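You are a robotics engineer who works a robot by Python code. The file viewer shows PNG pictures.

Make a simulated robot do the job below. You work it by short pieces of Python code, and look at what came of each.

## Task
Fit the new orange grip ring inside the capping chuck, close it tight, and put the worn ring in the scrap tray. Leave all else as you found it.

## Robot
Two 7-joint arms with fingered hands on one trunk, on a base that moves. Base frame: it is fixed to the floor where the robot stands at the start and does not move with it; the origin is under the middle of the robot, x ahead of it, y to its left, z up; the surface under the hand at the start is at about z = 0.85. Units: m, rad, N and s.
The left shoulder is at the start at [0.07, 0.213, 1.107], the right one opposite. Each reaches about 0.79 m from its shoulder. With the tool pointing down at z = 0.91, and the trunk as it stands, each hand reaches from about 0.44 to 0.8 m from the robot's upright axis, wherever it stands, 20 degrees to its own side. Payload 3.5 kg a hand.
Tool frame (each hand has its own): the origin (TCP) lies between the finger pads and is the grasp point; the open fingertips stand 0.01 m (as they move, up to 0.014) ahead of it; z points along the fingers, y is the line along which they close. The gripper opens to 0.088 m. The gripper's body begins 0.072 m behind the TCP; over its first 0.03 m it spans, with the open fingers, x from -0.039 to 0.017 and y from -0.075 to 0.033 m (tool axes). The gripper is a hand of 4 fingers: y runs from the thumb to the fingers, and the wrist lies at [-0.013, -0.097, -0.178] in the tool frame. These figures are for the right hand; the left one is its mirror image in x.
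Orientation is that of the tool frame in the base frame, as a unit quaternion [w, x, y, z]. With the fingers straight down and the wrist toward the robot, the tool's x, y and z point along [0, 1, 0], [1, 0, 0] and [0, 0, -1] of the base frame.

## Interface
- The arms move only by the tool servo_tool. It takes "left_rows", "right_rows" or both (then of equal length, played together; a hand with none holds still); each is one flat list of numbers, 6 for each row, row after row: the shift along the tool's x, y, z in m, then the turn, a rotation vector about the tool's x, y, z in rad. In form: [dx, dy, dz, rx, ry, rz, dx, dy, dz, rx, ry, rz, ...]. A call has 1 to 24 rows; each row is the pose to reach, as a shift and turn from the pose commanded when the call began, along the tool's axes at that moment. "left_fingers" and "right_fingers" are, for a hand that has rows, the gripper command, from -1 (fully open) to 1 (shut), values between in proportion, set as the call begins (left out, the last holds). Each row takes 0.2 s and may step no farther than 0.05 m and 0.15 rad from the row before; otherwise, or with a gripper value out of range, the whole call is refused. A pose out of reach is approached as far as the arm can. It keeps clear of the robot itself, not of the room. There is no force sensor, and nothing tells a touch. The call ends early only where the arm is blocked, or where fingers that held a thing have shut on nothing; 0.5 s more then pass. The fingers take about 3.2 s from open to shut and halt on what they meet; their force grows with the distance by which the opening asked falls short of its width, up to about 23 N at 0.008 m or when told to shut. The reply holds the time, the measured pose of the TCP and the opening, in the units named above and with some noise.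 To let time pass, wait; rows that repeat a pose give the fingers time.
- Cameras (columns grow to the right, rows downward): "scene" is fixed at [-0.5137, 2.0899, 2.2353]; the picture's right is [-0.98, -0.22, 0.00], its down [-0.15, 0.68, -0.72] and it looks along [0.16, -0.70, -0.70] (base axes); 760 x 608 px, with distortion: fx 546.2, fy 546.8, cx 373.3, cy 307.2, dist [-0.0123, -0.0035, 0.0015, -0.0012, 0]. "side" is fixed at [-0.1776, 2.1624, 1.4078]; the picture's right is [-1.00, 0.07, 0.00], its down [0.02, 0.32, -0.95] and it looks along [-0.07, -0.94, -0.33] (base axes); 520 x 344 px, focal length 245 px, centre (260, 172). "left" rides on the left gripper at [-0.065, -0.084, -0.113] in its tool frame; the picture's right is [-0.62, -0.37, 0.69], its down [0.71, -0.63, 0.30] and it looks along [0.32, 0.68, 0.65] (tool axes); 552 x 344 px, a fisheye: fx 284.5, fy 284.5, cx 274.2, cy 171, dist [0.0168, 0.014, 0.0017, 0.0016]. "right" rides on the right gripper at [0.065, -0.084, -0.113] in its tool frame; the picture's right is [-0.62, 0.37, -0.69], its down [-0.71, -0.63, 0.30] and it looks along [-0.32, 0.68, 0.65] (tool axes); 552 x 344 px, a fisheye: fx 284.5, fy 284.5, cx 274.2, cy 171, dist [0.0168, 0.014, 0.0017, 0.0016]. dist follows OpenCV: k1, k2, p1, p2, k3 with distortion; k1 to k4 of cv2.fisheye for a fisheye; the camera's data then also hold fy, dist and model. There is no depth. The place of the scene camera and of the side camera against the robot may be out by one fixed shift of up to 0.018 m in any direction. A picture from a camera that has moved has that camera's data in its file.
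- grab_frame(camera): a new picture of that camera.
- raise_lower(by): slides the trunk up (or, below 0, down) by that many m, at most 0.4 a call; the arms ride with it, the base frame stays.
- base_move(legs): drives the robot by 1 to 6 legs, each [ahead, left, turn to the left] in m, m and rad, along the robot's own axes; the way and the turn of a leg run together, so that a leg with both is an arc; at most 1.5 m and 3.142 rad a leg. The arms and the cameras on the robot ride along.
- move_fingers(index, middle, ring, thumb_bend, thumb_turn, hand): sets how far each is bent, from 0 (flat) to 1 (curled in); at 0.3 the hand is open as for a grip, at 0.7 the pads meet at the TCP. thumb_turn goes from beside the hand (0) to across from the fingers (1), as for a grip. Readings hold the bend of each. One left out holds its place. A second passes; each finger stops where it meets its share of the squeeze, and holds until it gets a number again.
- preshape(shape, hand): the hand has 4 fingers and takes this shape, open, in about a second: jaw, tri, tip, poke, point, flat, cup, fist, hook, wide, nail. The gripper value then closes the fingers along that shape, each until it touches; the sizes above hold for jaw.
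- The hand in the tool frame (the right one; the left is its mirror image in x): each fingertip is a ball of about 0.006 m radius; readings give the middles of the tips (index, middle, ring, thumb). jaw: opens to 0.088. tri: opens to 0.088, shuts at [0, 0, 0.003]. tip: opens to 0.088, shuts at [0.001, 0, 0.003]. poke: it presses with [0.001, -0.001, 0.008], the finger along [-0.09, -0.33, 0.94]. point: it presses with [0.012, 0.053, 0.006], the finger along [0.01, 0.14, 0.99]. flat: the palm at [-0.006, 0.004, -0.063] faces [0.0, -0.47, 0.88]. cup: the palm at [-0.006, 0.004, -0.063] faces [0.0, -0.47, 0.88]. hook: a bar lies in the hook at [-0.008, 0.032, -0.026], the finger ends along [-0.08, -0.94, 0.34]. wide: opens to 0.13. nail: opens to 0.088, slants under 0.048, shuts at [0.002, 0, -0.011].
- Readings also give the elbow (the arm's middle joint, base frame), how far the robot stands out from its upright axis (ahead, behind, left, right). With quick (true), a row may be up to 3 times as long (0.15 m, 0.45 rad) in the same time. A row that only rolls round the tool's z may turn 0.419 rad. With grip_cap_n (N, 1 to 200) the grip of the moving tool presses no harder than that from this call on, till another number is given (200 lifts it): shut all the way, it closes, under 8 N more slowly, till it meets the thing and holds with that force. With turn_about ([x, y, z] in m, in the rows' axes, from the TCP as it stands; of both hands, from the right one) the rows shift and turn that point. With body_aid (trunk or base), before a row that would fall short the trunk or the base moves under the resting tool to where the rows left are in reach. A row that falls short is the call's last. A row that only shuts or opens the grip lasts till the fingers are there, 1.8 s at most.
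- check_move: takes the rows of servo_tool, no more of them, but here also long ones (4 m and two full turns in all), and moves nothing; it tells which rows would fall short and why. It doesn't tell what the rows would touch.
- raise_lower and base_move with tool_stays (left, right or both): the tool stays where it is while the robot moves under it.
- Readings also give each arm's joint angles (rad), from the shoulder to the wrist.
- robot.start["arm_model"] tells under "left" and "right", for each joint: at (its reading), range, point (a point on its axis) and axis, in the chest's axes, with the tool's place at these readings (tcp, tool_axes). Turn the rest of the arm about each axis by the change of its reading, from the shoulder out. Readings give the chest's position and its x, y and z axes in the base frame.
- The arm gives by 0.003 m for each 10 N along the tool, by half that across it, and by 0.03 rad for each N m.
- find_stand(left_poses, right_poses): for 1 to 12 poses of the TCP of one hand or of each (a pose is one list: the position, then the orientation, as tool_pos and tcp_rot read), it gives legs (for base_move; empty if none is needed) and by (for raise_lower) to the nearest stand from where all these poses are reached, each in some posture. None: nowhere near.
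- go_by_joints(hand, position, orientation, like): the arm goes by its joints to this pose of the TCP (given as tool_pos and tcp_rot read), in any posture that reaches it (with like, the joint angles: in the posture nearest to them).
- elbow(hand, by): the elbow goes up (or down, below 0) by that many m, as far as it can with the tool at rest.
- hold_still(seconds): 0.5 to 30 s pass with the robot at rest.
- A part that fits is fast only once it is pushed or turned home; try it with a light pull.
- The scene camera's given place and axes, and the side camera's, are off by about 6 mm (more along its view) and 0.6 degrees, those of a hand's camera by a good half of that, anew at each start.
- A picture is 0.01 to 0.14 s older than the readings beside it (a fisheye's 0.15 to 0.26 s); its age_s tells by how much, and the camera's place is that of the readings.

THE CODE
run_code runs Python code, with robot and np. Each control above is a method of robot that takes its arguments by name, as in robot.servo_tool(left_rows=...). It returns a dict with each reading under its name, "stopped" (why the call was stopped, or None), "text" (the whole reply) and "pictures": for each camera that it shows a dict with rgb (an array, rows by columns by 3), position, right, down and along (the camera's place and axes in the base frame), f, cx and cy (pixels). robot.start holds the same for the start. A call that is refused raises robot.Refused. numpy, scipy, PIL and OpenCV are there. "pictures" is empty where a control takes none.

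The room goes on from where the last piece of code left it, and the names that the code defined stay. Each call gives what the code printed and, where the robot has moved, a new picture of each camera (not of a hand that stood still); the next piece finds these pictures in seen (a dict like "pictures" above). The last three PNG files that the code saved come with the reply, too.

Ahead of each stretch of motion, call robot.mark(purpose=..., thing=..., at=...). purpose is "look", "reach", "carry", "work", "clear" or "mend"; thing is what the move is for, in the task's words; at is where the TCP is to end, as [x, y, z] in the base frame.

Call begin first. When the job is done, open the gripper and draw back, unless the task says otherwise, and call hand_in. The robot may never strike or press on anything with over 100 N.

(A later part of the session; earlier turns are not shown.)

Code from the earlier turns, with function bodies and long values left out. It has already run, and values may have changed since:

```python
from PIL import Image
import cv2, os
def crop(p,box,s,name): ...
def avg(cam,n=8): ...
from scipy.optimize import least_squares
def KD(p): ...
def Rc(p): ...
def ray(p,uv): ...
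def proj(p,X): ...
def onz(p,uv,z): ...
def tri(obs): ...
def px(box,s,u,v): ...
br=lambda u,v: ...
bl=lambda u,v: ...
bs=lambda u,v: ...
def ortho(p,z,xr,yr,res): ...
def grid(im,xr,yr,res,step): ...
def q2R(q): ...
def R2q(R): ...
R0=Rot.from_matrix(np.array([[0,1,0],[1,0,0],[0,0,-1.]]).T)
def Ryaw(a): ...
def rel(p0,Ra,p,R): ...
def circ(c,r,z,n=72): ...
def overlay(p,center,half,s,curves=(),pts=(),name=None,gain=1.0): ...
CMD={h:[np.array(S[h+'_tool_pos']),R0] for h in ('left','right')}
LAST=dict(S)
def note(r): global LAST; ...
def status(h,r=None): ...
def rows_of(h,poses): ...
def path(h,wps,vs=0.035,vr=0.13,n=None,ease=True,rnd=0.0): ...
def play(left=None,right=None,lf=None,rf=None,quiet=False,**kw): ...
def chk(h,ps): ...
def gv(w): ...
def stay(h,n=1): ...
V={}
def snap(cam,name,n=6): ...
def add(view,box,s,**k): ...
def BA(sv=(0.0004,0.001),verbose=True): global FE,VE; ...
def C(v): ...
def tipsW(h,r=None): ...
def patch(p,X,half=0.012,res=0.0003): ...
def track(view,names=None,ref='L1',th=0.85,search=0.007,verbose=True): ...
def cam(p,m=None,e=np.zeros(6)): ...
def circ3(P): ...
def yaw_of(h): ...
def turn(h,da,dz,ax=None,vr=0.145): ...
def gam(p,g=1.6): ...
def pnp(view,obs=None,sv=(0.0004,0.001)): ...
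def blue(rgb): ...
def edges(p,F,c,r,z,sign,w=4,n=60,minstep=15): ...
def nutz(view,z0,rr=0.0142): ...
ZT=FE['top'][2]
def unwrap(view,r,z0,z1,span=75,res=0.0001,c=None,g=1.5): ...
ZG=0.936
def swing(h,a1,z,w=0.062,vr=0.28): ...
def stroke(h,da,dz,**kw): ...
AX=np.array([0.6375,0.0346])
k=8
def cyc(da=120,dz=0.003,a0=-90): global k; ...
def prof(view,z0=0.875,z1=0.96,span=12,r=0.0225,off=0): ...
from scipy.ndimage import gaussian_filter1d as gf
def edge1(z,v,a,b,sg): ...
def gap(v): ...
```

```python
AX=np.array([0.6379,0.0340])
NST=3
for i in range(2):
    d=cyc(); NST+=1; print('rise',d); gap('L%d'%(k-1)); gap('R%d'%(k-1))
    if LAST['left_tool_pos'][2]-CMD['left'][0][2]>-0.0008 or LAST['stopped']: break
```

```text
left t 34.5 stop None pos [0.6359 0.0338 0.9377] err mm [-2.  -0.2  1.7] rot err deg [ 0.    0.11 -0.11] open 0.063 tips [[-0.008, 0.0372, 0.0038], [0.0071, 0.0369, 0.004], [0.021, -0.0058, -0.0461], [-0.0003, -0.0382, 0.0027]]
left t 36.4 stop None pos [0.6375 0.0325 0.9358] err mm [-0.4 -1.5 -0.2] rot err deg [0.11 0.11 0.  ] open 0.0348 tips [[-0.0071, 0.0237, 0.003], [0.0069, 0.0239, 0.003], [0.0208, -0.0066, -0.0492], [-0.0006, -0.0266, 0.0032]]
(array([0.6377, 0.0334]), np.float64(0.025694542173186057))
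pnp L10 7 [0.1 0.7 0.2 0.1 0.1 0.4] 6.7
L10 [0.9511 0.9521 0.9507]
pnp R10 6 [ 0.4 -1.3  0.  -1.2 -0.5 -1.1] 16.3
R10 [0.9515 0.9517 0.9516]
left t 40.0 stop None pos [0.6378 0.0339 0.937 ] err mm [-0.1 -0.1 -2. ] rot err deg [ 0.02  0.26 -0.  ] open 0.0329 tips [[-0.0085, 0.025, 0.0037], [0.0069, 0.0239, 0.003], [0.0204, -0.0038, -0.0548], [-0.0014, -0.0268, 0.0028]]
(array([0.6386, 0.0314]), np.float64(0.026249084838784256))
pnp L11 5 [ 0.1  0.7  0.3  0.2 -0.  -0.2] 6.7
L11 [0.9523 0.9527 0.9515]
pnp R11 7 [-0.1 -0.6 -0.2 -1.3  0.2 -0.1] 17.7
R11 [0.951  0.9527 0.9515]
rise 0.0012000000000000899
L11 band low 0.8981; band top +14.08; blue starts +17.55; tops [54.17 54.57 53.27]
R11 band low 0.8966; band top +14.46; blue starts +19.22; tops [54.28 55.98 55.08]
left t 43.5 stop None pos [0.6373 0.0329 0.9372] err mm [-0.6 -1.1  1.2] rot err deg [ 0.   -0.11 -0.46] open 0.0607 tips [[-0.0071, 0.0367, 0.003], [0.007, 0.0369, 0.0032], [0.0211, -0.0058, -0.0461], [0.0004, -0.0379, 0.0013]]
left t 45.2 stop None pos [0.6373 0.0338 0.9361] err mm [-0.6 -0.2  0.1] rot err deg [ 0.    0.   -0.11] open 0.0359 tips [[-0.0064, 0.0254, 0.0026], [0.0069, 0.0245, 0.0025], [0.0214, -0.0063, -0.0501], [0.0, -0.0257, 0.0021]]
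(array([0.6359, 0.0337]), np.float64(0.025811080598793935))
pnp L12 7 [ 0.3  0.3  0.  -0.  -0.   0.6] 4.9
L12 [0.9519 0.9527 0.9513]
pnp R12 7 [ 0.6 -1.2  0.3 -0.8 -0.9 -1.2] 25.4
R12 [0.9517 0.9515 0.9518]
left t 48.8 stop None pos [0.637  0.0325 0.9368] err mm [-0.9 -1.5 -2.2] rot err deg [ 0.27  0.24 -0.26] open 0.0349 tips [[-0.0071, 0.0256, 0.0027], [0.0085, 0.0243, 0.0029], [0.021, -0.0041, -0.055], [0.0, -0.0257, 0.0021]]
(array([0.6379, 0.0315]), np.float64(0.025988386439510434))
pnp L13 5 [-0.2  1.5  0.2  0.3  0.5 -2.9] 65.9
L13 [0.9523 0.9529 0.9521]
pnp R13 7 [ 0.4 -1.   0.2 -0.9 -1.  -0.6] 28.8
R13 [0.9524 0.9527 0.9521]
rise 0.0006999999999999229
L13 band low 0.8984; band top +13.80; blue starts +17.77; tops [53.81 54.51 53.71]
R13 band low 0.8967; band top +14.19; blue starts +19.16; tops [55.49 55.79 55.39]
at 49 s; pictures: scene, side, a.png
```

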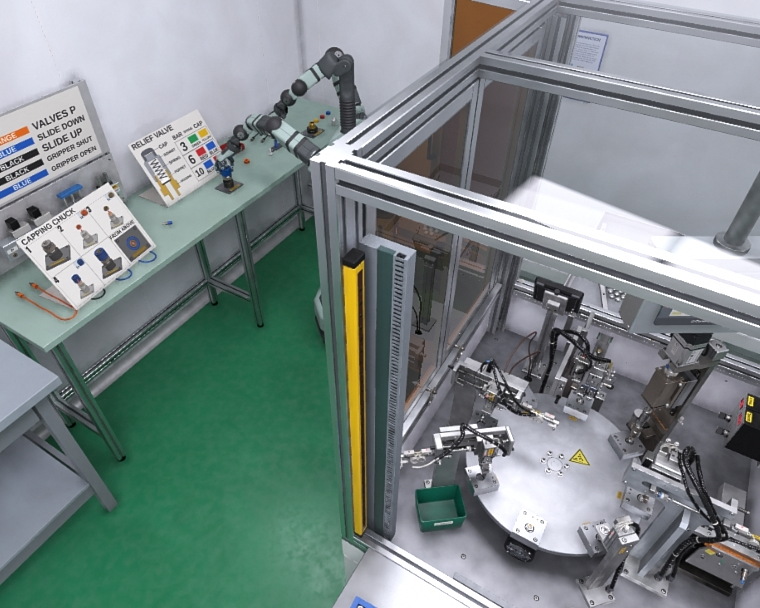

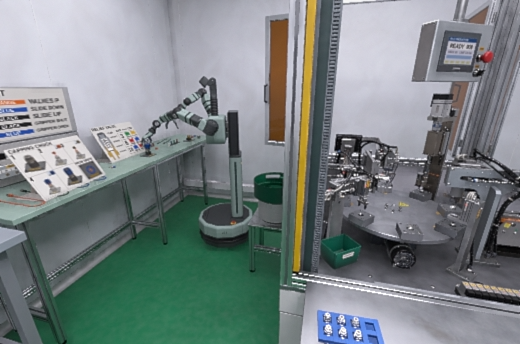

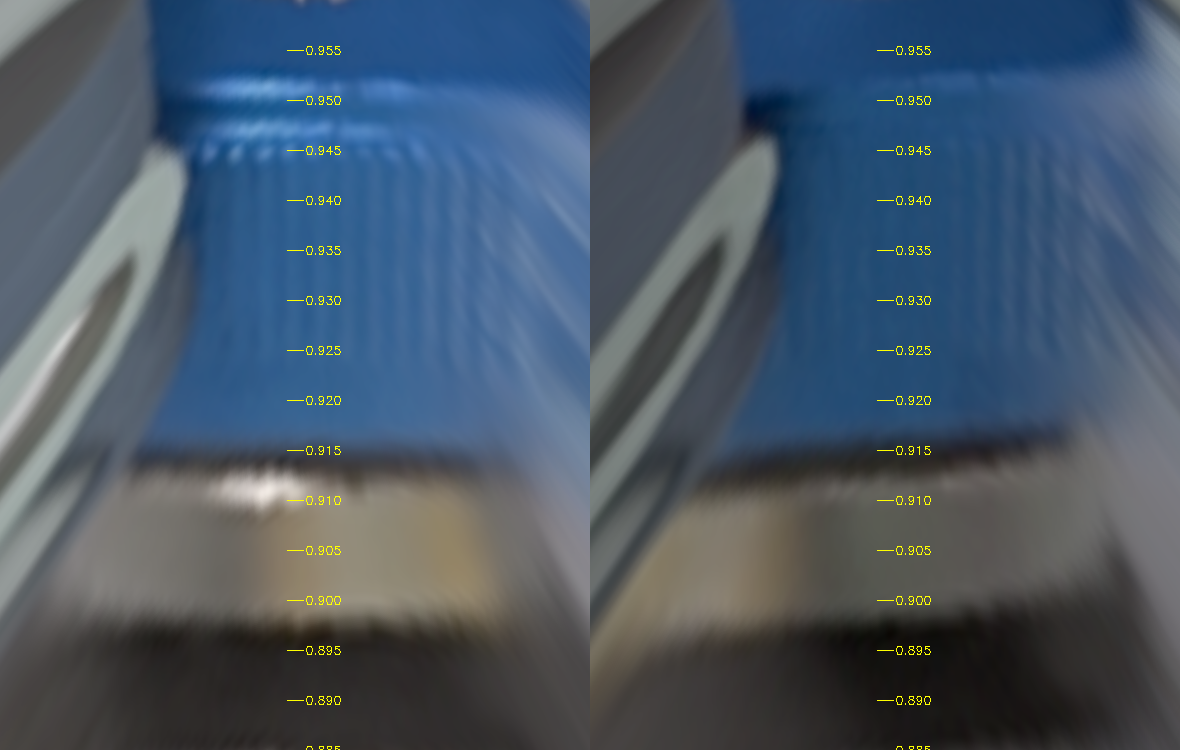

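```python
_pnp=pnp
def pnp(view,obs=None,sv=(0.0008,0.0015)): return _pnp(view,obs,sv)
for i in range(2):
    d=cyc(); NST+=1; print('rise',d); gap('L%d'%(k-1)); gap('R%d'%(k-1))
    if LAST['left_tool_pos'][2]-CMD['left'][0][2]>-0.0011 or d>0.0018 or LAST['stopped']: break
print(NST)
```

```text
left t 52.3 stop None pos [0.6376 0.0334 0.9363] err mm [-0.3 -0.6  0.3] rot err deg [0.   0.23 0.11] open 0.0632 tips [[-0.0069, 0.0377, 0.0019], [0.0073, 0.0373, 0.0026], [0.0211, -0.0052, -0.047], [0.0005, -0.0372, 0.0033]]
left t 54.2 stop None pos [0.638  0.0335 0.9363] err mm [ 0.1 -0.5  0.3] rot err deg [0.   0.11 0.11] open 0.0351 tips [[-0.0076, 0.0252, 0.0036], [0.0081, 0.0241, 0.0031], [0.0205, -0.0061, -0.0498], [-0.0004, -0.0278, 0.0017]]
(array([0.6364, 0.0345]), np.float64(0.02685808076169182))
pnp L14 7 [-0.3  0.3  0.5 -0.2  0.3  1.6] 5.1
L14 [0.9523 0.9532 0.9518]
pnp R14 7 [ 0.3 -0.6 -0.1 -0.8 -0.2  0.1] 6.1
R14 [0.9524 0.9521 0.9524]
left t 57.8 stop None pos [0.6359 0.0346 0.9372] err mm [-2.   0.6 -1.8] rot err deg [ 0.26 -0.02 -0.26] open 0.0333 tips [[-0.006, 0.0245, 0.0042], [0.0083, 0.0245, 0.0045], [0.0221, -0.0048, -0.0551], [0.0005, -0.0253, 0.002]]
(array([0.6354, 0.0357]), np.float64(0.0254202946253914))
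pnp L15 5 [ 1.6 -1.1  0.4 -0.5 -0.7  1.8] 12.9
L15 [0.9523 0.9532 0.9519]
pnp R15 7 [ 0.6 -2.3  0.4 -1.6 -1.2 -0.3] 30.7
R15 [0.9533 0.9529 0.9527]
rise 0.0009000000000000119
L15 band low 0.8975; band top +13.92; blue starts +18.51; tops [54.85 55.65 54.35]
R15 band low 0.8969; band top +14.11; blue starts +19.96; tops [56.74 56.24 55.84]
left t 61.3 stop None pos [0.636  0.0342 0.9372] err mm [-1.9  0.2  1.2] rot err deg [ 0.11  0.   -0.23] open 0.0616 tips [[-0.0077, 0.0368, 0.0026], [0.0067, 0.0372, 0.0031], [0.0207, -0.0055, -0.0465], [-0.0006, -0.0373, 0.0018]]
left t 63.0 stop None pos [0.6384 0.0345 0.9373] err mm [0.5 0.5 1.3] rot err deg [0.34 0.11 0.11] open 0.0361 tips [[-0.0074, 0.0244, 0.0028], [0.0085, 0.026, 0.0034], [0.0211, -0.0054, -0.0496], [-0.0006, -0.0258, 0.0023]]
(array([0.6414, 0.0343]), np.float64(0.026308421983055847))
pnp L16 7 [-0.7 -0.4  0.3 -0.1  0.1  0.5] 2.8
L16 [0.9534    nan 0.9529]
pnp R16 7 [ 1.1 -1.8  0.1 -1.1 -0.7 -0.9] 11.2
R16 [0.9533 0.9528 0.9532]
left t 66.7 stop None pos [0.6374 0.0349 0.9389] err mm [-0.5  0.9 -0.1] rot err deg [-0.14  0.21 -0.  ] open 0.0347 tips [[-0.0074, 0.0244, 0.0028], [0.0085, 0.026, 0.0034], [0.0217, -0.0028, -0.0548], [-0.0013, -0.0258, 0.0026]]
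(array([0.636 , 0.0376]), np.float64(0.026363108496485984))
pnp L17 5 [-0.1 -0.9 -0.5 -0.3 -0.3  1.5] 7.9
L17 [   nan    nan 0.9532]
pnp R17 7 [ 0.7 -1.8  0.3 -1.4 -1.1 -0.3] 24.2
R17 [0.9542 0.9537 0.9533]
rise 0.0015999999999999348
L17 band low 0.8982; band top +14.15; blue starts +19.21; tops [55.64 56.34 55.04]
R17 band low 0.8969; band top +14.08; blue starts +20.57; tops [57.53 56.83 56.43]
7
at 67 s; pictures: scene, side, a.png
```

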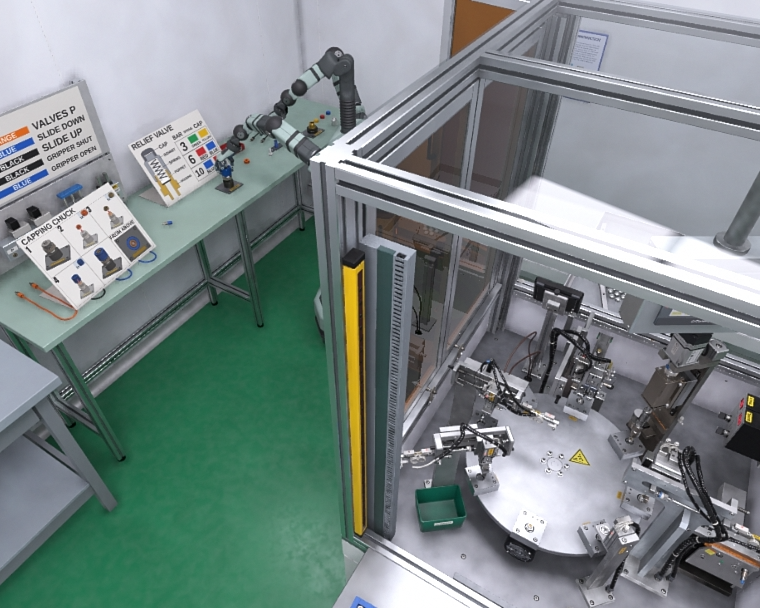

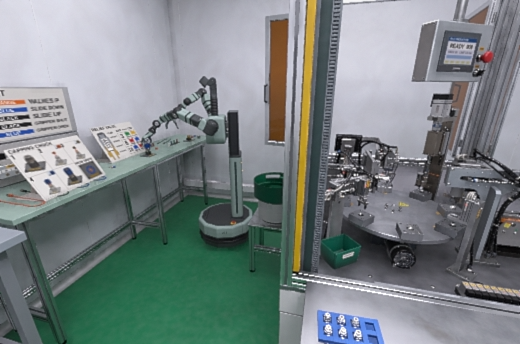

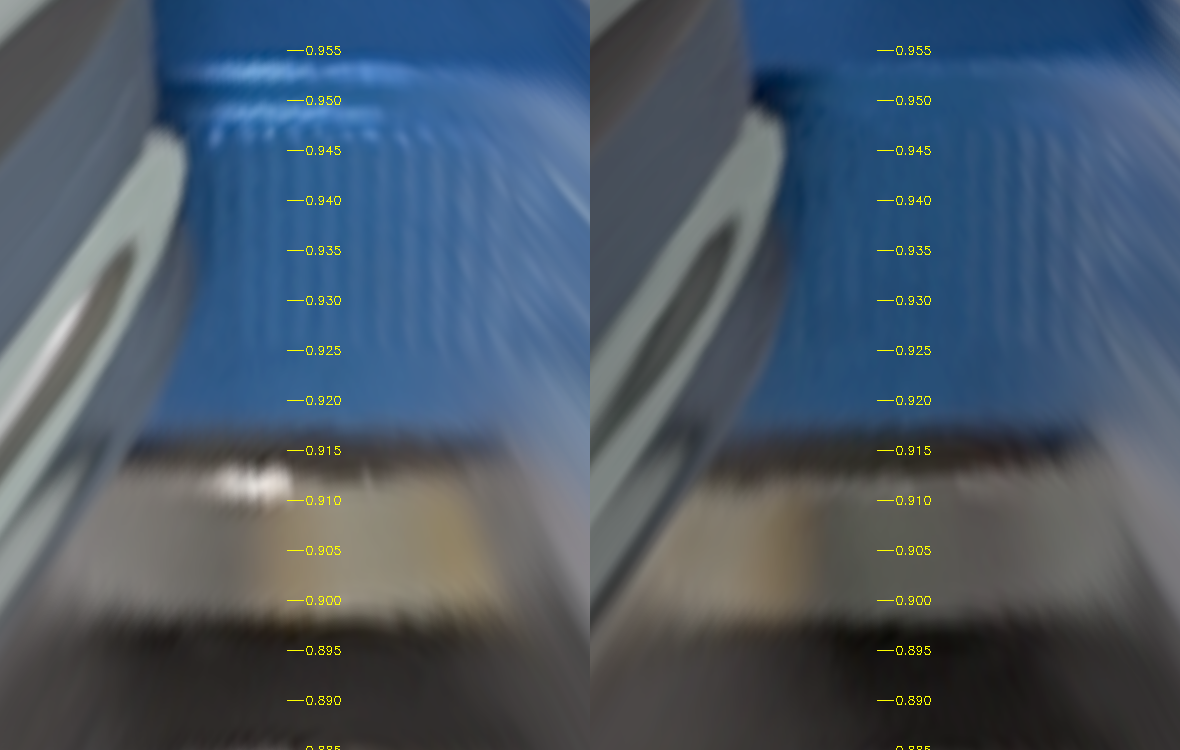

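```python
def gap(v):
    z,P=prof(v); Y=P@[.3,.59,.11]
    e=[edge1(z,Y,0.893,0.903,1),edge1(z,Y,0.909,0.916,-1),edge1(z,P[:,2]-P[:,0],0.910,0.935,1)]
    n=nutz(v,e[2]+0.0365)
    print(v,'band low %.4f; band top +%.2f; blue starts +%.2f; tops'%(e[0],(e[1]-e[0])*1e3,(e[2]-e[0])*1e3),np.round((n-e[0])*1e3,2))
    return (e[2]-e[0])*1e3
ZT=0.953
g0=gap('L17')
for i in range(3):
    d=cyc(); NST+=1; g1=gap('L%d'%(k-1)); gap('R%d'%(k-1)); print('rise',d,g1-g0)
    if g1-g0>1.2 or g1-g0<0.0 or LAST['stopped']: break
    g0=g1
print(NST)
```

```text
L17 band low 0.8982; band top +14.15; blue starts +19.21; tops [55.64 56.34 55.04]
left t 70.2 stop None pos [0.6374 0.0339 0.938 ] err mm [-0.5 -0.1  2. ] rot err deg [ 0.    0.11 -0.23] open 0.064 tips [[-0.0075, 0.0368, 0.0041], [0.0074, 0.0373, 0.003], [0.0211, -0.0059, -0.0467], [-0.0006, -0.039, 0.0032]]
left t 72.1 stop None pos [0.6387 0.034  0.9366] err mm [0.8 0.  0.6] rot err deg [0.11 0.11 0.11] open 0.0356 tips [[-0.0083, 0.0248, 0.0032], [0.0078, 0.024, 0.003], [0.0205, -0.0062, -0.0498], [0.0, -0.0269, 0.0022]]
(array([0.6372, 0.0346]), np.float64(0.026318017187986528))
pnp L18 7 [-0.9 -0.4 -0.1 -0.2  0.4  0. ] 3.3
L18 [0.9535 0.9544 0.953 ]
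pnp R18 6 [ 0.2 -1.1 -0.4 -1.2  0.1 -0.7] 8.0
R18 [0.9546 0.9534 0.954 ]
left t 75.7 stop None pos [0.6374 0.0348 0.937 ] err mm [-0.5  0.8 -2. ] rot err deg [ 0.35 -0.07 -0.26] open 0.034 tips [[-0.0071, 0.0252, 0.0031], [0.0082, 0.0254, 0.0031], [0.02, -0.003, -0.0549], [-0.0016, -0.0253, 0.0025]]
(array([0.6374, 0.0358]), np.float64(0.02593827779776714))
pnp L19 5 [ -0.8  -0.3   0.2  -0.3   0.8 -14. ] 56.7
L19 [0.9533 0.954  0.9529]
pnp R19 7 [ 0.2 -1.  -0.3 -1.3 -0.3 -0.1] 15.1
R19 [0.9548 0.9549 0.9543]
L19 band low 0.8976; band top +13.83; blue starts +19.30; tops [55.68 56.38 55.28]
R19 band low 0.8971; band top +14.08; blue starts +20.65; tops [57.63 57.73 57.23]
rise 0.00040000000000006697 0.0948695577083214
left t 79.1 stop None pos [0.6374 0.0331 0.9368] err mm [-0.5 -0.9  0.8] rot err deg [ 0.11  0.23 -0.46] open 0.0601 tips [[-0.0079, 0.0373, 0.0021], [0.0069, 0.0368, 0.0036], [0.0208, -0.006, -0.0462], [0.0004, -0.0369, 0.0018]]
left t 80.8 stop None pos [0.6377 0.0341 0.9361] err mm [-0.2  0.1  0.1] rot err deg [0.11 0.23 0.  ] open 0.036 tips [[-0.0072, 0.0255, 0.0032], [0.007, 0.0246, 0.0031], [0.0208, -0.0071, -0.0503], [-0.0004, -0.0264, 0.0024]]
(array([0.636 , 0.0343]), np.float64(0.026256740661603984))
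pnp L20 7 [-0.7  0.3  0.6 -0.2  0.5  0.8] 4.6
L20 [0.9541 0.9549 0.9536]
pnp R20 7 [-0.1 -1.  -0.  -1.1  0.2 -0.4] 13.5
R20 [0.9552 0.9539 0.9545]
left t 84.5 stop None pos [0.6372 0.033  0.9365] err mm [-0.7 -1.  -2.5] rot err deg [0.02 0.26 0.25] open 0.0342 tips [[-0.0063, 0.0254, 0.003], [0.0072, 0.0258, 0.003], [0.021, -0.0044, -0.0548], [-0.0008, -0.0259, 0.0028]]
(array([0.6368, 0.0342]), np.float64(0.026235246978164466))
pnp L21 5 [ 0.3  0.1  0.9 -0.1 -0.  -0.7] 8.1
L21 [0.9543 0.9549 0.9538]
pnp R21 6 [ 0.1 -1.5 -0.4 -1.3  0.2 -0.6] 13.6
R21 [0.9552 0.9549 0.9547]
L21 band low 0.8978; band top +13.97; blue starts +20.24; tops [56.49 57.09 55.89]
R21 band low 0.8967; band top +14.18; blue starts +21.66; tops [58.59 58.09 57.99]
rise 0.00039999999999995595 0.9391945957292194
left t 88.0 stop None pos [0.6374 0.0343 0.9374] err mm [-0.5  0.3  1.4] rot err deg [ 0.    0.11 -0.23] open 0.0648 tips [[-0.0068, 0.0362, 0.0036], [0.0071, 0.0374, 0.003], [0.0207, -0.0068, -0.0473], [-0.0003, -0.0384, 0.0034]]
left t 90.3 stop None pos [0.6379 0.033  0.9371] err mm [ 0.  -1.   1.1] rot err deg [0.   0.11 0.11] open 0.0345 tips [[-0.0073, 0.0241, 0.003], [0.0071, 0.0241, 0.0036], [0.0212, -0.0056, -0.0513], [0.0002, -0.0282, 0.0031]]
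(array([0.6378, 0.0346]), np.float64(0.026646348159198707))
pnp L22 7 [-0.6  0.3 -0.4  0.2  0.  -0.2] 3.1
L22 [0.9546 0.9554 0.9542]
pnp R22 6 [ 0.9 -0.5  0.2 -0.5 -0.6 -0.6] 6.8
R22 [0.9559 0.9544 0.955 ]
left t 93.8 stop None pos [0.6374 0.0344 0.938 ] err mm [-0.5  0.4 -1. ] rot err deg [ 0.2  -0.11 -0.26] open 0.0329 tips [[-0.0079, 0.0247, 0.0041], [0.0083, 0.0236, 0.003], [0.0214, -0.0037, -0.0549], [-0.0006, -0.0276, 0.0018]]
(array([0.6372, 0.0326]), np.float64(0.026550710716009535))
pnp L23 5 [  0.    0.7  -0.4   0.4   0.6 -30.2] 96.1
L23 [0.9556 0.9556 0.9551]
pnp R23 6 [ 0.8 -1.2  0.1 -0.8 -0.6 -1. ] 12.0
R23 [0.9557 0.9557 0.9552]
L23 band low 0.8984; band top +14.03; blue starts +20.85; tops [57.28 57.28 56.78]
R23 band low 0.8967; band top +14.08; blue starts +22.73; tops [58.98 58.68 58.48]
rise 0.0008999999999999009 0.6102202031675894
10
at 94 s; pictures: scene, side, a.png
```

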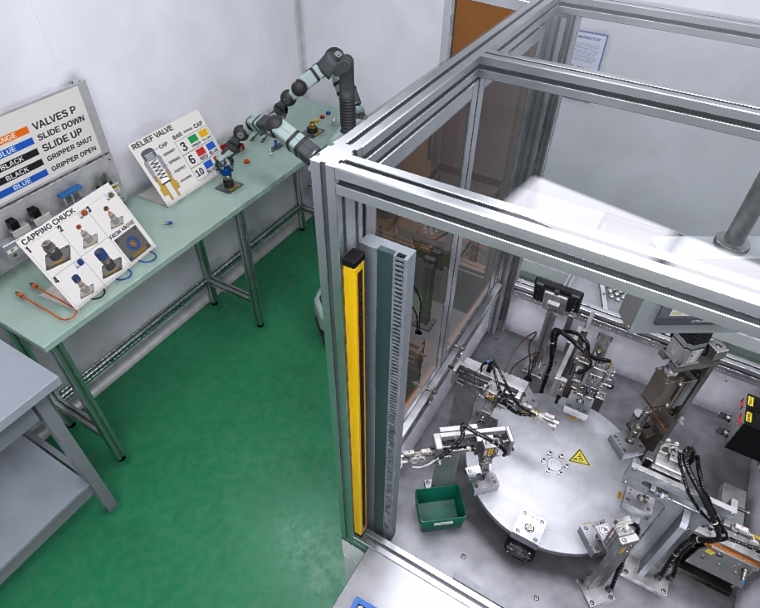

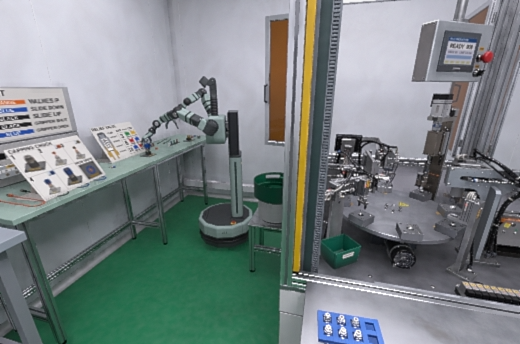

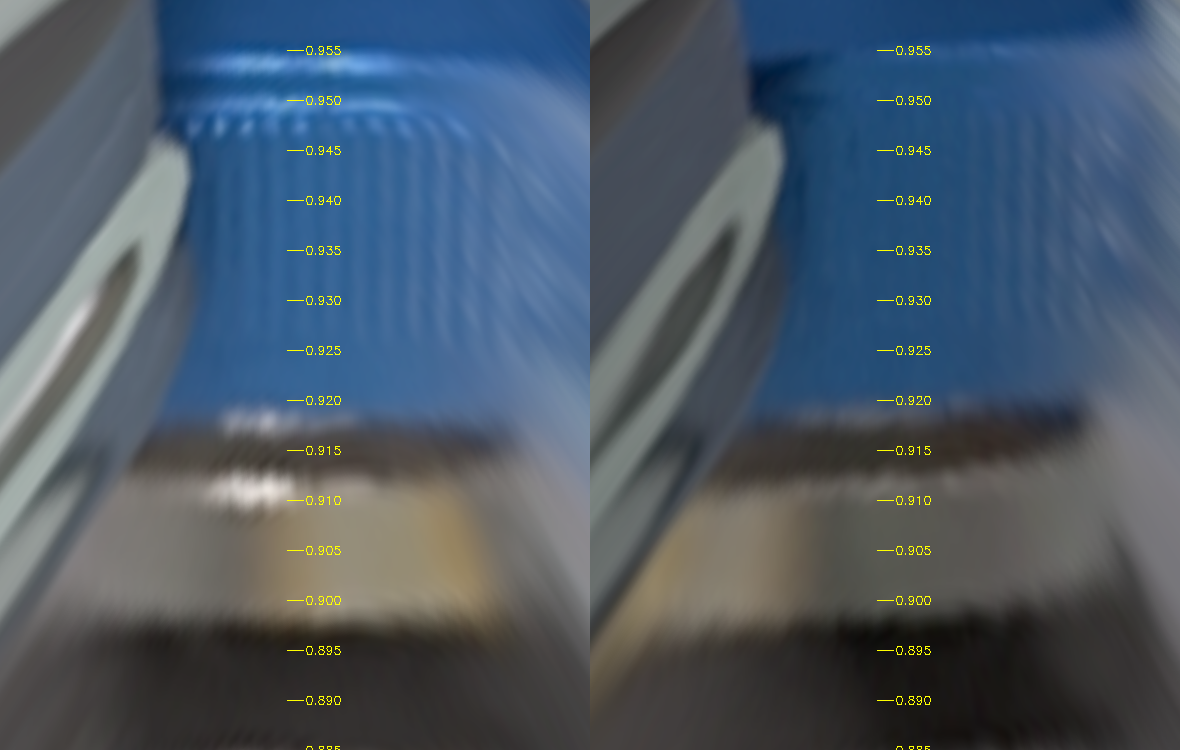

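```python
def pnp(view,obs=None,sv=(0.0008,0.0015)):
    if obs is None:
        ya=np.degrees((V[view]['tR']*R0.inv()).as_rotvec()[2])
        ref='R1' if V[view]['hand']=='right' else ('L4' if ya>-20 else 'L3')
        VE.pop(view,None)
        obs=track(view,ref=ref,verbose=False)
        if len(obs)>=3:
            d={n:onz(C(view),obs[n],FE[n][2])-FE[n] for n in obs}; m=np.median(list(d.values()),axis=0)
            obs={n:obs[n] for n in obs if np.linalg.norm(d[n]-m)<0.0009}
    return _pnp(view,obs,sv)
ZT=0.955; ZG=0.939
pnp('L23'); g0=gap('L23')
for i in range(3):
    d=cyc(); NST+=1; g1=gap('L%d'%(k-1)); gap('R%d'%(k-1)); print('rise',d,g1-g0)
    if g1-g0>1.3 or g1-g0<-0.1 or LAST['stopped']: break
    g0=g1
print(NST)
```

```text
pnp L23 3 [-0.7  1.8  0.6  0.3  0.3 -0.6] 13.0
L23 band low 0.9007; band top +13.94; blue starts +20.60; tops [56.77 56.27 56.77]
left t 97.3 stop None pos [0.6375 0.0329 0.9396] err mm [-0.4 -1.1  0.6] rot err deg [ 0.23 -0.11 -0.23] open 0.0633 tips [[-0.0076, 0.0371, 0.004], [0.0081, 0.0366, 0.0039], [0.021, -0.0061, -0.0466], [0.0, -0.0372, 0.003]]
left t 99.4 stop None pos [0.6378 0.0327 0.9393] err mm [-0.1 -1.3  0.3] rot err deg [ 0.23 -0.11 -0.11] open 0.0358 tips [[-0.0083, 0.0244, 0.0028], [0.0087, 0.0233, 0.0033], [0.0213, -0.0061, -0.0505], [0.0002, -0.028, 0.0034]]
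(array([0.6364, 0.0341]), np.float64(0.026675376392660443))
pnp L24 7 [-0.6  0.7  0.4 -0.   0.4  1. ] 4.1
L24 [0.9551 0.9558 0.9546]
pnp R24 6 [ 0.3 -0.3 -0.  -0.5 -0.1 -0.1] 5.3
R24 [0.9562 0.9548 0.9555]
left t 103.0 stop None pos [0.6381 0.0344 0.9406] err mm [ 0.2  0.4 -1.4] rot err deg [0.27 0.24 0.16] open 0.0343 tips [[-0.0072, 0.0249, 0.0043], [0.0079, 0.025, 0.0026], [0.0207, -0.0031, -0.0562], [0.0002, -0.0257, 0.0017]]
(array([0.638, 0.035]), np.float64(0.025887130962866635))
pnp L25 5 [-0.3 -0.8 -0.3 -0.7 -0.1  0.4] 7.6
L25 [0.9551 0.9557 0.9544]
pnp R25 5 [ 0.8 -1.5  0.2 -1.  -0.6 -0.6] 7.3
R25 [0.9562 0.9554 0.9555]
L25 band low 0.8975; band top +14.01; blue starts +21.21; tops [57.61 58.21 56.91]
R25 band low 0.8967; band top +14.23; blue starts +22.81; tops [59.44 59.14 58.94]
rise 0.0012999999999999678 0.6103494177629436
left t 106.5 stop None pos [0.6362 0.0321 0.9398] err mm [-1.7 -1.9  0.8] rot err deg [-0.23  0.11 -0.34] open 0.0639 tips [[-0.0074, 0.0365, 0.0047], [0.0078, 0.0366, 0.0036], [0.0206, -0.0063, -0.0469], [0.0, -0.038, 0.0031]]
left t 108.8 stop None pos [0.638  0.0333 0.9398] err mm [ 0.1 -0.7  0.8] rot err deg [ 0.    0.23 -0.11] open 0.0362 tips [[-0.0067, 0.0236, 0.0021], [0.0082, 0.0248, 0.0028], [0.0214, -0.0057, -0.0504], [0.0005, -0.027, 0.0026]]
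(array([0.6408, 0.0342]), np.float64(0.0262331932644273))
pnp L26 7 [-0.4 -0.1  0.  -0.2  0.2  0.9] 2.1
L26 [0.9561 0.9566 0.9555]
pnp R26 6 [ 0.4 -1.9 -0.2 -1.2 -0.2 -1. ] 10.1
R26 [0.9571 0.9555 0.9564]
left t 112.4 stop None pos [0.6382 0.0346 0.9397] err mm [ 0.3  0.6 -2.3] rot err deg [ 0.1  -0.06  0.1 ] open 0.0345 tips [[-0.0069, 0.025, 0.0023], [0.0082, 0.0248, 0.0028], [0.0208, -0.0028, -0.0556], [0.0001, -0.0256, 0.0016]]
(array([0.6382, 0.035 ]), np.float64(0.025816814047301677))
pnp L27 3 [-1.2  0.5  0.4  0.1  0.4 -0.3] 5.7
L27 [0.9566 0.9565 0.9565]
pnp R27 5 [ 0.6 -1.4  0.2 -0.8 -0.5 -0.6] 5.5
R27 [0.9565 0.9565 0.9564]
L27 band low 0.8989; band top +14.13; blue starts +21.81; tops [57.8 57.6 57.8]
R27 band low 0.8967; band top +14.27; blue starts +23.35; tops [59.67 59.67 59.77]
rise -9.999999999998899e-05 0.591622811327408
left t 115.9 stop None pos [0.6367 0.0335 0.9399] err mm [-1.2 -0.5  0.9] rot err deg [ 0.11 -0.11 -0.34] open 0.0628 tips [[-0.0071, 0.0367, 0.0027], [0.007, 0.037, 0.003], [0.0211, -0.0055, -0.0467], [0.0001, -0.0384, 0.0032]]
left t 117.6 stop None pos [0.6382 0.0341 0.9393] err mm [0.3 0.1 0.3] rot err deg [ 0.23 -0.11  0.11] open 0.0357 tips [[-0.0074, 0.0249, 0.0031], [0.0072, 0.026, 0.0024], [0.0204, -0.0066, -0.05], [-0.0003, -0.0272, 0.0026]]
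(array([0.6401, 0.0345]), np.float64(0.026911682806565015))
pnp L28 7 [-0.7 -0.5  0.2 -0.2  0.4 -0.5] 3.8
L28 [0.9564 0.9569 0.9558]
pnp R28 7 [ 1.  -1.6  0.4 -1.  -1.  -0.5] 11.2
R28 [0.957  0.9554 0.9567]
left t 121.8 stop None pos [0.638  0.0347 0.9426] err mm [0.1 0.7 0.6] rot err deg [ 0.06  0.1  -0.41] open 0.0335 tips [[-0.0071, 0.0252, 0.003], [0.0073, 0.0237, 0.0028], [0.0207, -0.0037, -0.055], [-0.001, -0.0268, 0.0034]]
(array([0.6387, 0.0322]), np.float64(0.026224286988367613))
pnp L29 3 [-1.4 -3.7 -0.5 -0.4  0.3  0.2] 19.1
L29 [0.954  0.9562    nan]
pnp R29 5 [ 1.7 -0.4  0.7 -0.1 -1.2 -0.7] 7.9
R29 [0.9587 0.9567 0.9573]
L29 band low 0.8965; band top +14.22; blue starts +19.33; tops [57.48   nan 55.08]
R29 band low 0.8969; band top +14.11; blue starts +24.17; tops [61.84 60.14 60.44]
rise 0.0032999999999999696 -2.4749971943403004
13
at 122 s; pictures: scene, left, side, a.png
```

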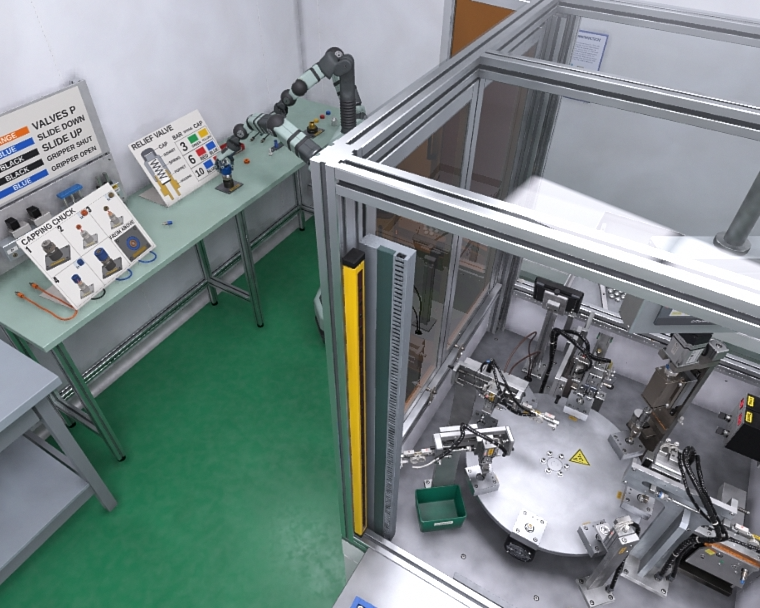

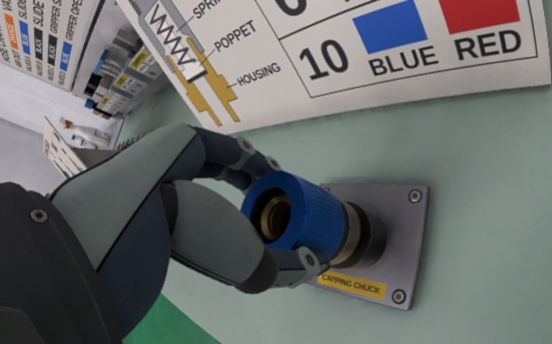

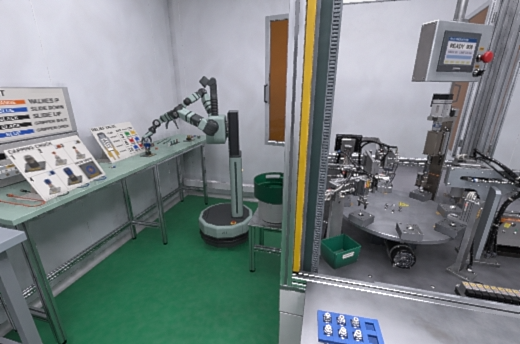

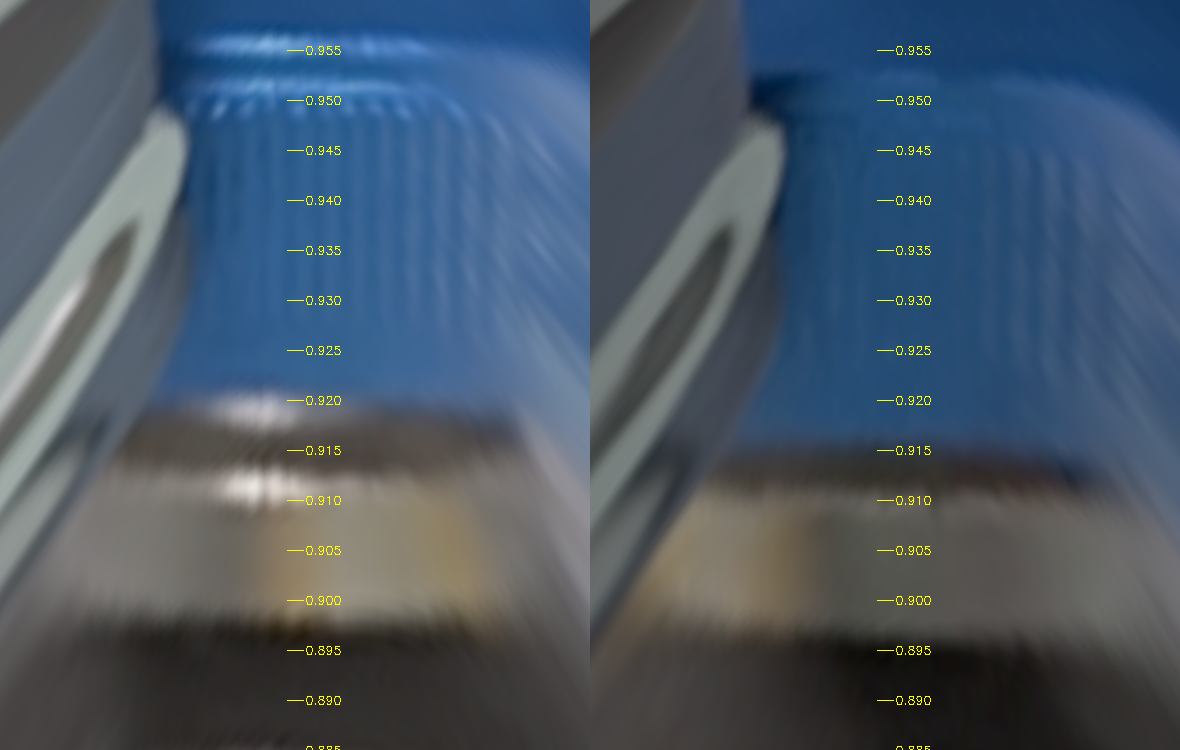

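```python
VE.pop('L29'); print(track('L29',ref='L4',search=0.009)); pnp('L29')
ZP=FE['lb1'][2]
cv=[circ(AX,0.0232,0.959),circ(AX,0.0142,0.959),circ(AX,0.022,ZP)]
overlay(C('L29'),[*AX,0.90],110,6,cv,[FE[n] for n in FE if n!='top'],'a.png',gain=1.6);overlay(C('R29'),[*AX,0.92],60,9,cv,[FE[n] for n in FE if n!='top'],'b.png',gain=1.3);
print(LAST['text'])
```

```text
L29 lb1 0.99 [1.6 4. ]
L29 lb2 0.98 [1.6 3.7]
L29 lb3 0.99 [2.5 3.9]
L29 sBR 0.95 [0.8 2.5]
L29 sFR 0.96 [1.3 4.1]
{'lb1': array([386.385 , 283.1401]), 'lb2': array([383.2787, 299.7544]), 'lb3': array([316.4909, 281.3786]), 'sBR': array([414.5491, 195.4207]), 'sFR': array([398.2302, 296.0812])}
pnp L29 3 [-1.4 -3.7 -0.5 -0.4  0.3  0.2] 19.1
t: 121.8
left_tool_pos: [0.638, 0.0347, 0.9426]
left_tcp_rot: [-0.001, 0.503, 0.864, 0.0]
left_opening: 0.0335
left_shape: tri
left_bend: [0.52, 0.53, 1.0, 0.55, 1.0]
left_fingertips: [[-0.0071, 0.0252, 0.003], [0.0073, 0.0237, 0.0028], [0.0207, -0.0037, -0.055], [-0.001, -0.0268, 0.0034]]
left_joint angles: [2.096, -0.309, 0.6, 0.984, 1.011, -0.384, 0.251]
left_elbow: [0.3215, 0.1066, 1.2265]
right_tool_pos: [0.4525, -0.1181, 1.0617]
right_tcp_rot: [-0.001, 0.707, 0.707, -0.001]
right_opening: 0.0877
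right_shape: jaw
right_bend: [0.3, 0.3, 0.3, 0.3, 0.97]
right_fingertips: [[0.0045, 0.049, 0.0016], [-0.0085, 0.05, 0.0028], [-0.0224, 0.0496, 0.0004], [0.0001, -0.0497, 0.0011]]
right_joint angles: [2.765, 0.412, 0.883, 2.145, 0.941, -0.194, 0.049]
right_elbow: [0.1899, -0.3126, 1.361]
left joints allow a turn about the tool's z of: [2.094, 0.0]
trunk travel left (down, up): [-0.67, 0.17]
robot x, y, heading: [0.0011, -0.0015, -0.002]
stands out: [0.684, 0.265, 0.279, 0.383]
chest position: [0.0031, -0.001, 1.1081]
chest axes: [[1.0, 0.0, -0.0033], [0.0, 1.0, 0.0009], [0.0033, -0.0009, 1.0]]
at 122 s; pictures: a.png, b.png
```

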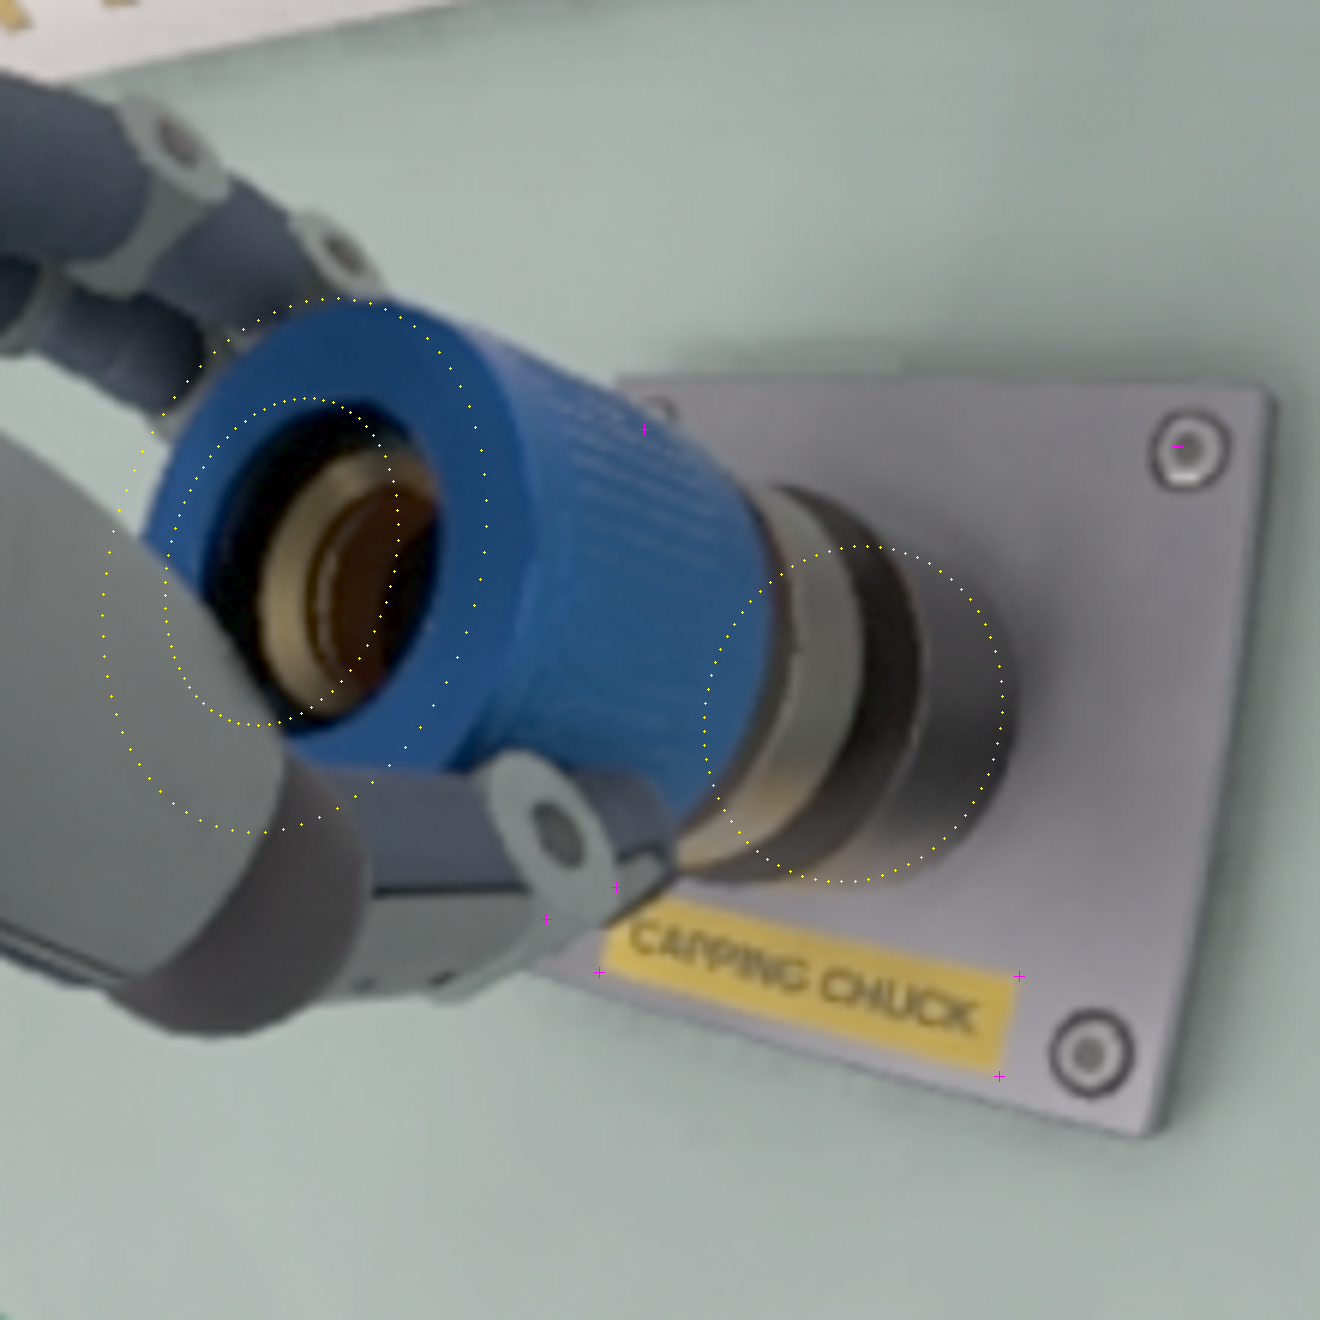

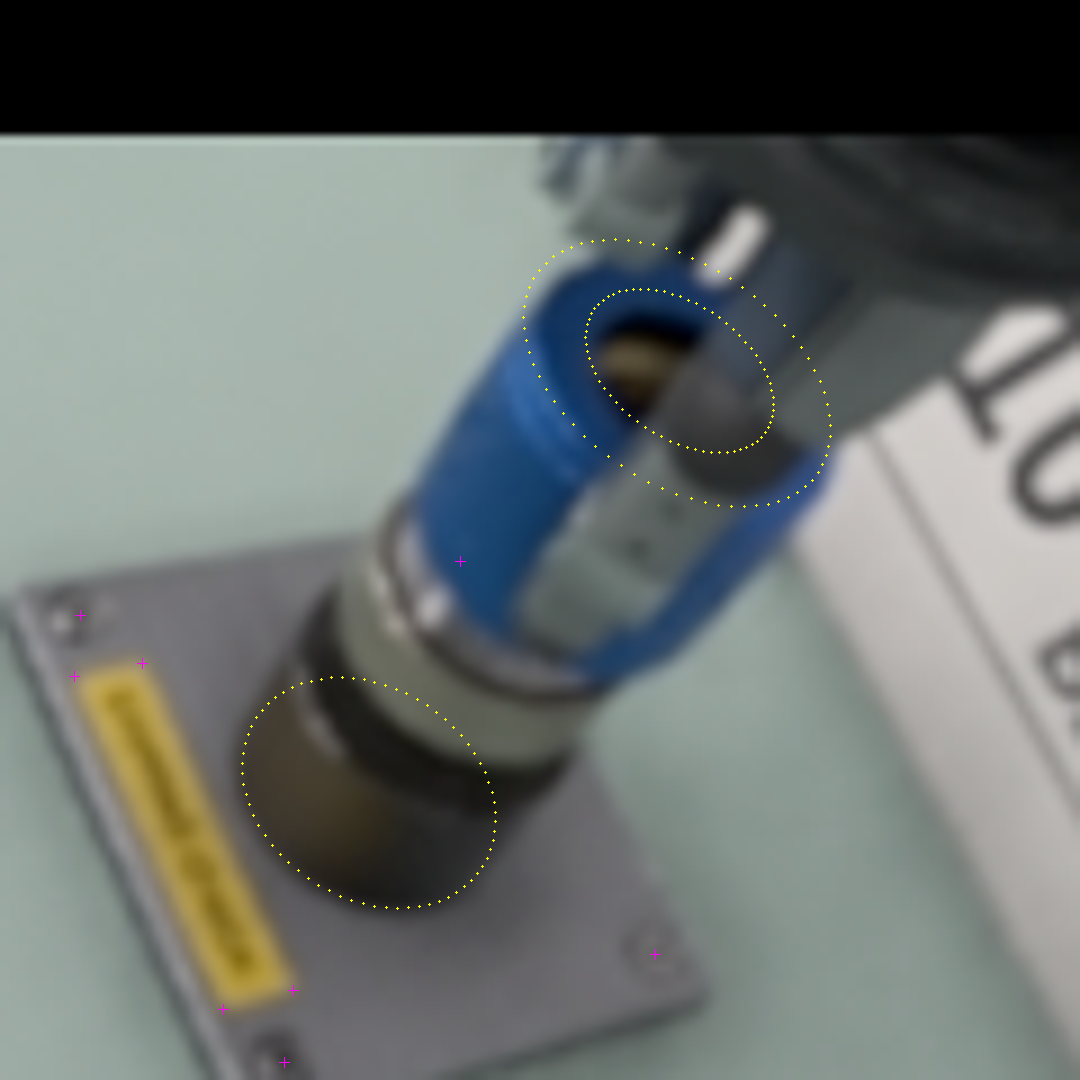

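```python
def settle(s=0.5):
    r=robot.hold_still(seconds=s); note(r); return r
settle(); status('left')
snap('left','L30');snap('right','R30')
print(track('L30',ref='L4',search=0.009)); pnp('L30'); pnp('R30')
def fitnut(views,c0,z0,tilt=False,it=3,w=5,verbose=True):
    x=np.array([*c0,z0,0,0.])
    for j in range(it):
        data=[]
        for v in views:
            p=C(v) if isinstance(v,str) else v; F=blue(p['rgb']); az=np.arctan2(*(p['position'][:2]-x[:2])[::-1])
            for r_,dz,sg,side,lim in ((0.0142,0,1,0,-1.1),(0.0233,-0.0003,-1,np.pi,0.15),(0.0226,-0.0365,-1,0,0.3)):
                E=edges(p,F,x[:2]+x[3:]*dz,r_,x[2]+dz,sg,w=w+(4 if j==0 else 0),minstep=25); E=E[np.cos(E[:,0]-az-side)>lim]
                if len(E): data.append((p,E,r_,dz))
        def f(x):
            o=[]
            n=np.array([x[3],x[4],1]);n/=np.linalg.norm(n)
            for p,E,r_,dz in data:
                cc=x[:3]+n*dz; d=ray(p,E[:,1:]); X=p['position']+d*((cc-p['position'])@n/(d@n))[:,None]
                o+=list(np.linalg.norm(X-cc,axis=1)-r_)
            return np.r_[o,x[3:]*(0.002 if tilt else 1)]
        s=least_squares(f,x,loss='cauchy',f_scale=0.0003,x_scale=[1e-3]*3+[1e-2]*2); x=s.x
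    if verbose: print('nut',x,'n',len(s.fun),'med',np.median(abs(s.fun)))
    return x
for vs in (['L28','R28'],['L30'],['L30','R30']):
    for t in (False,True): x=fitnut(vs,AX+[0,-0.001],0.957,t)
def nutcv(x): return [circ(x[:2],0.0233,x[2]),circ(x[:2],0.0142,x[2]),circ(x[:2]-x[3:]*0.0365,0.0226,x[2]-0.0365)]
overlay(C('L30'),[*AX,0.90],110,6,nutcv(x),[FE[n] for n in FE if n!='top'],'a.png',gain=1.6);overlay(C('R30'),[*AX,0.92],60,9,nutcv(x),[FE[n] for n in FE if n!='top'],'b.png',gain=1.3);
```

```text
left t 122.3 stop None pos [0.6385 0.0345 0.9427] err mm [0.6 0.5 0.7] rot err deg [ 0.06  0.1  -0.16] open 0.0335 tips [[-0.0071, 0.0252, 0.003], [0.0073, 0.0237, 0.0028], [0.0207, -0.0037, -0.055], [-0.001, -0.0268, 0.0034]]
L30 lb1 0.98 [0.8 3.1]
L30 lb2 0.97 [0.6 2.8]
L30 lb3 0.99 [1.3 3.2]
L30 sBR 0.94 [0.2 2.2]
L30 sFR 0.95 [0.5 3.4]
{'lb1': array([387.2028, 284.9819]), 'lb2': array([384.0478, 301.7008]), 'lb3': array([316.988 , 283.1172]), 'sBR': array([415.2272, 197.1837]), 'sFR': array([398.874 , 298.0305])}
pnp L30 4 [-0.7 -2.8 -0.5 -0.3  0.1  1.3] 19.1
pnp R30 6 [ 1.7 -0.4  0.7 -0.  -1.2 -1. ] 12.5
nut [0.6376 0.0343 0.9568 0.     0.    ] n 187 med 0.00047472009174567495
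nut [0.6379 0.0343 0.9564 0.0145 0.0215] n 188 med 0.00043592347412738097
nut [ 0.6381  0.0312  0.958  -0.     -0.    ] n 81 med 0.00015831912864468223
nut [ 0.638   0.031   0.9582 -0.0142 -0.0051] n 81 med 0.0001398509096223327
nut [ 0.638   0.031   0.9585 -0.     -0.0001] n 150 med 0.00038163641777397197
nut [ 0.638   0.0311  0.9583 -0.019  -0.0082] n 151 med 0.00028352675672106004
at 122 s; pictures: scene, side, a.png, b.png
```

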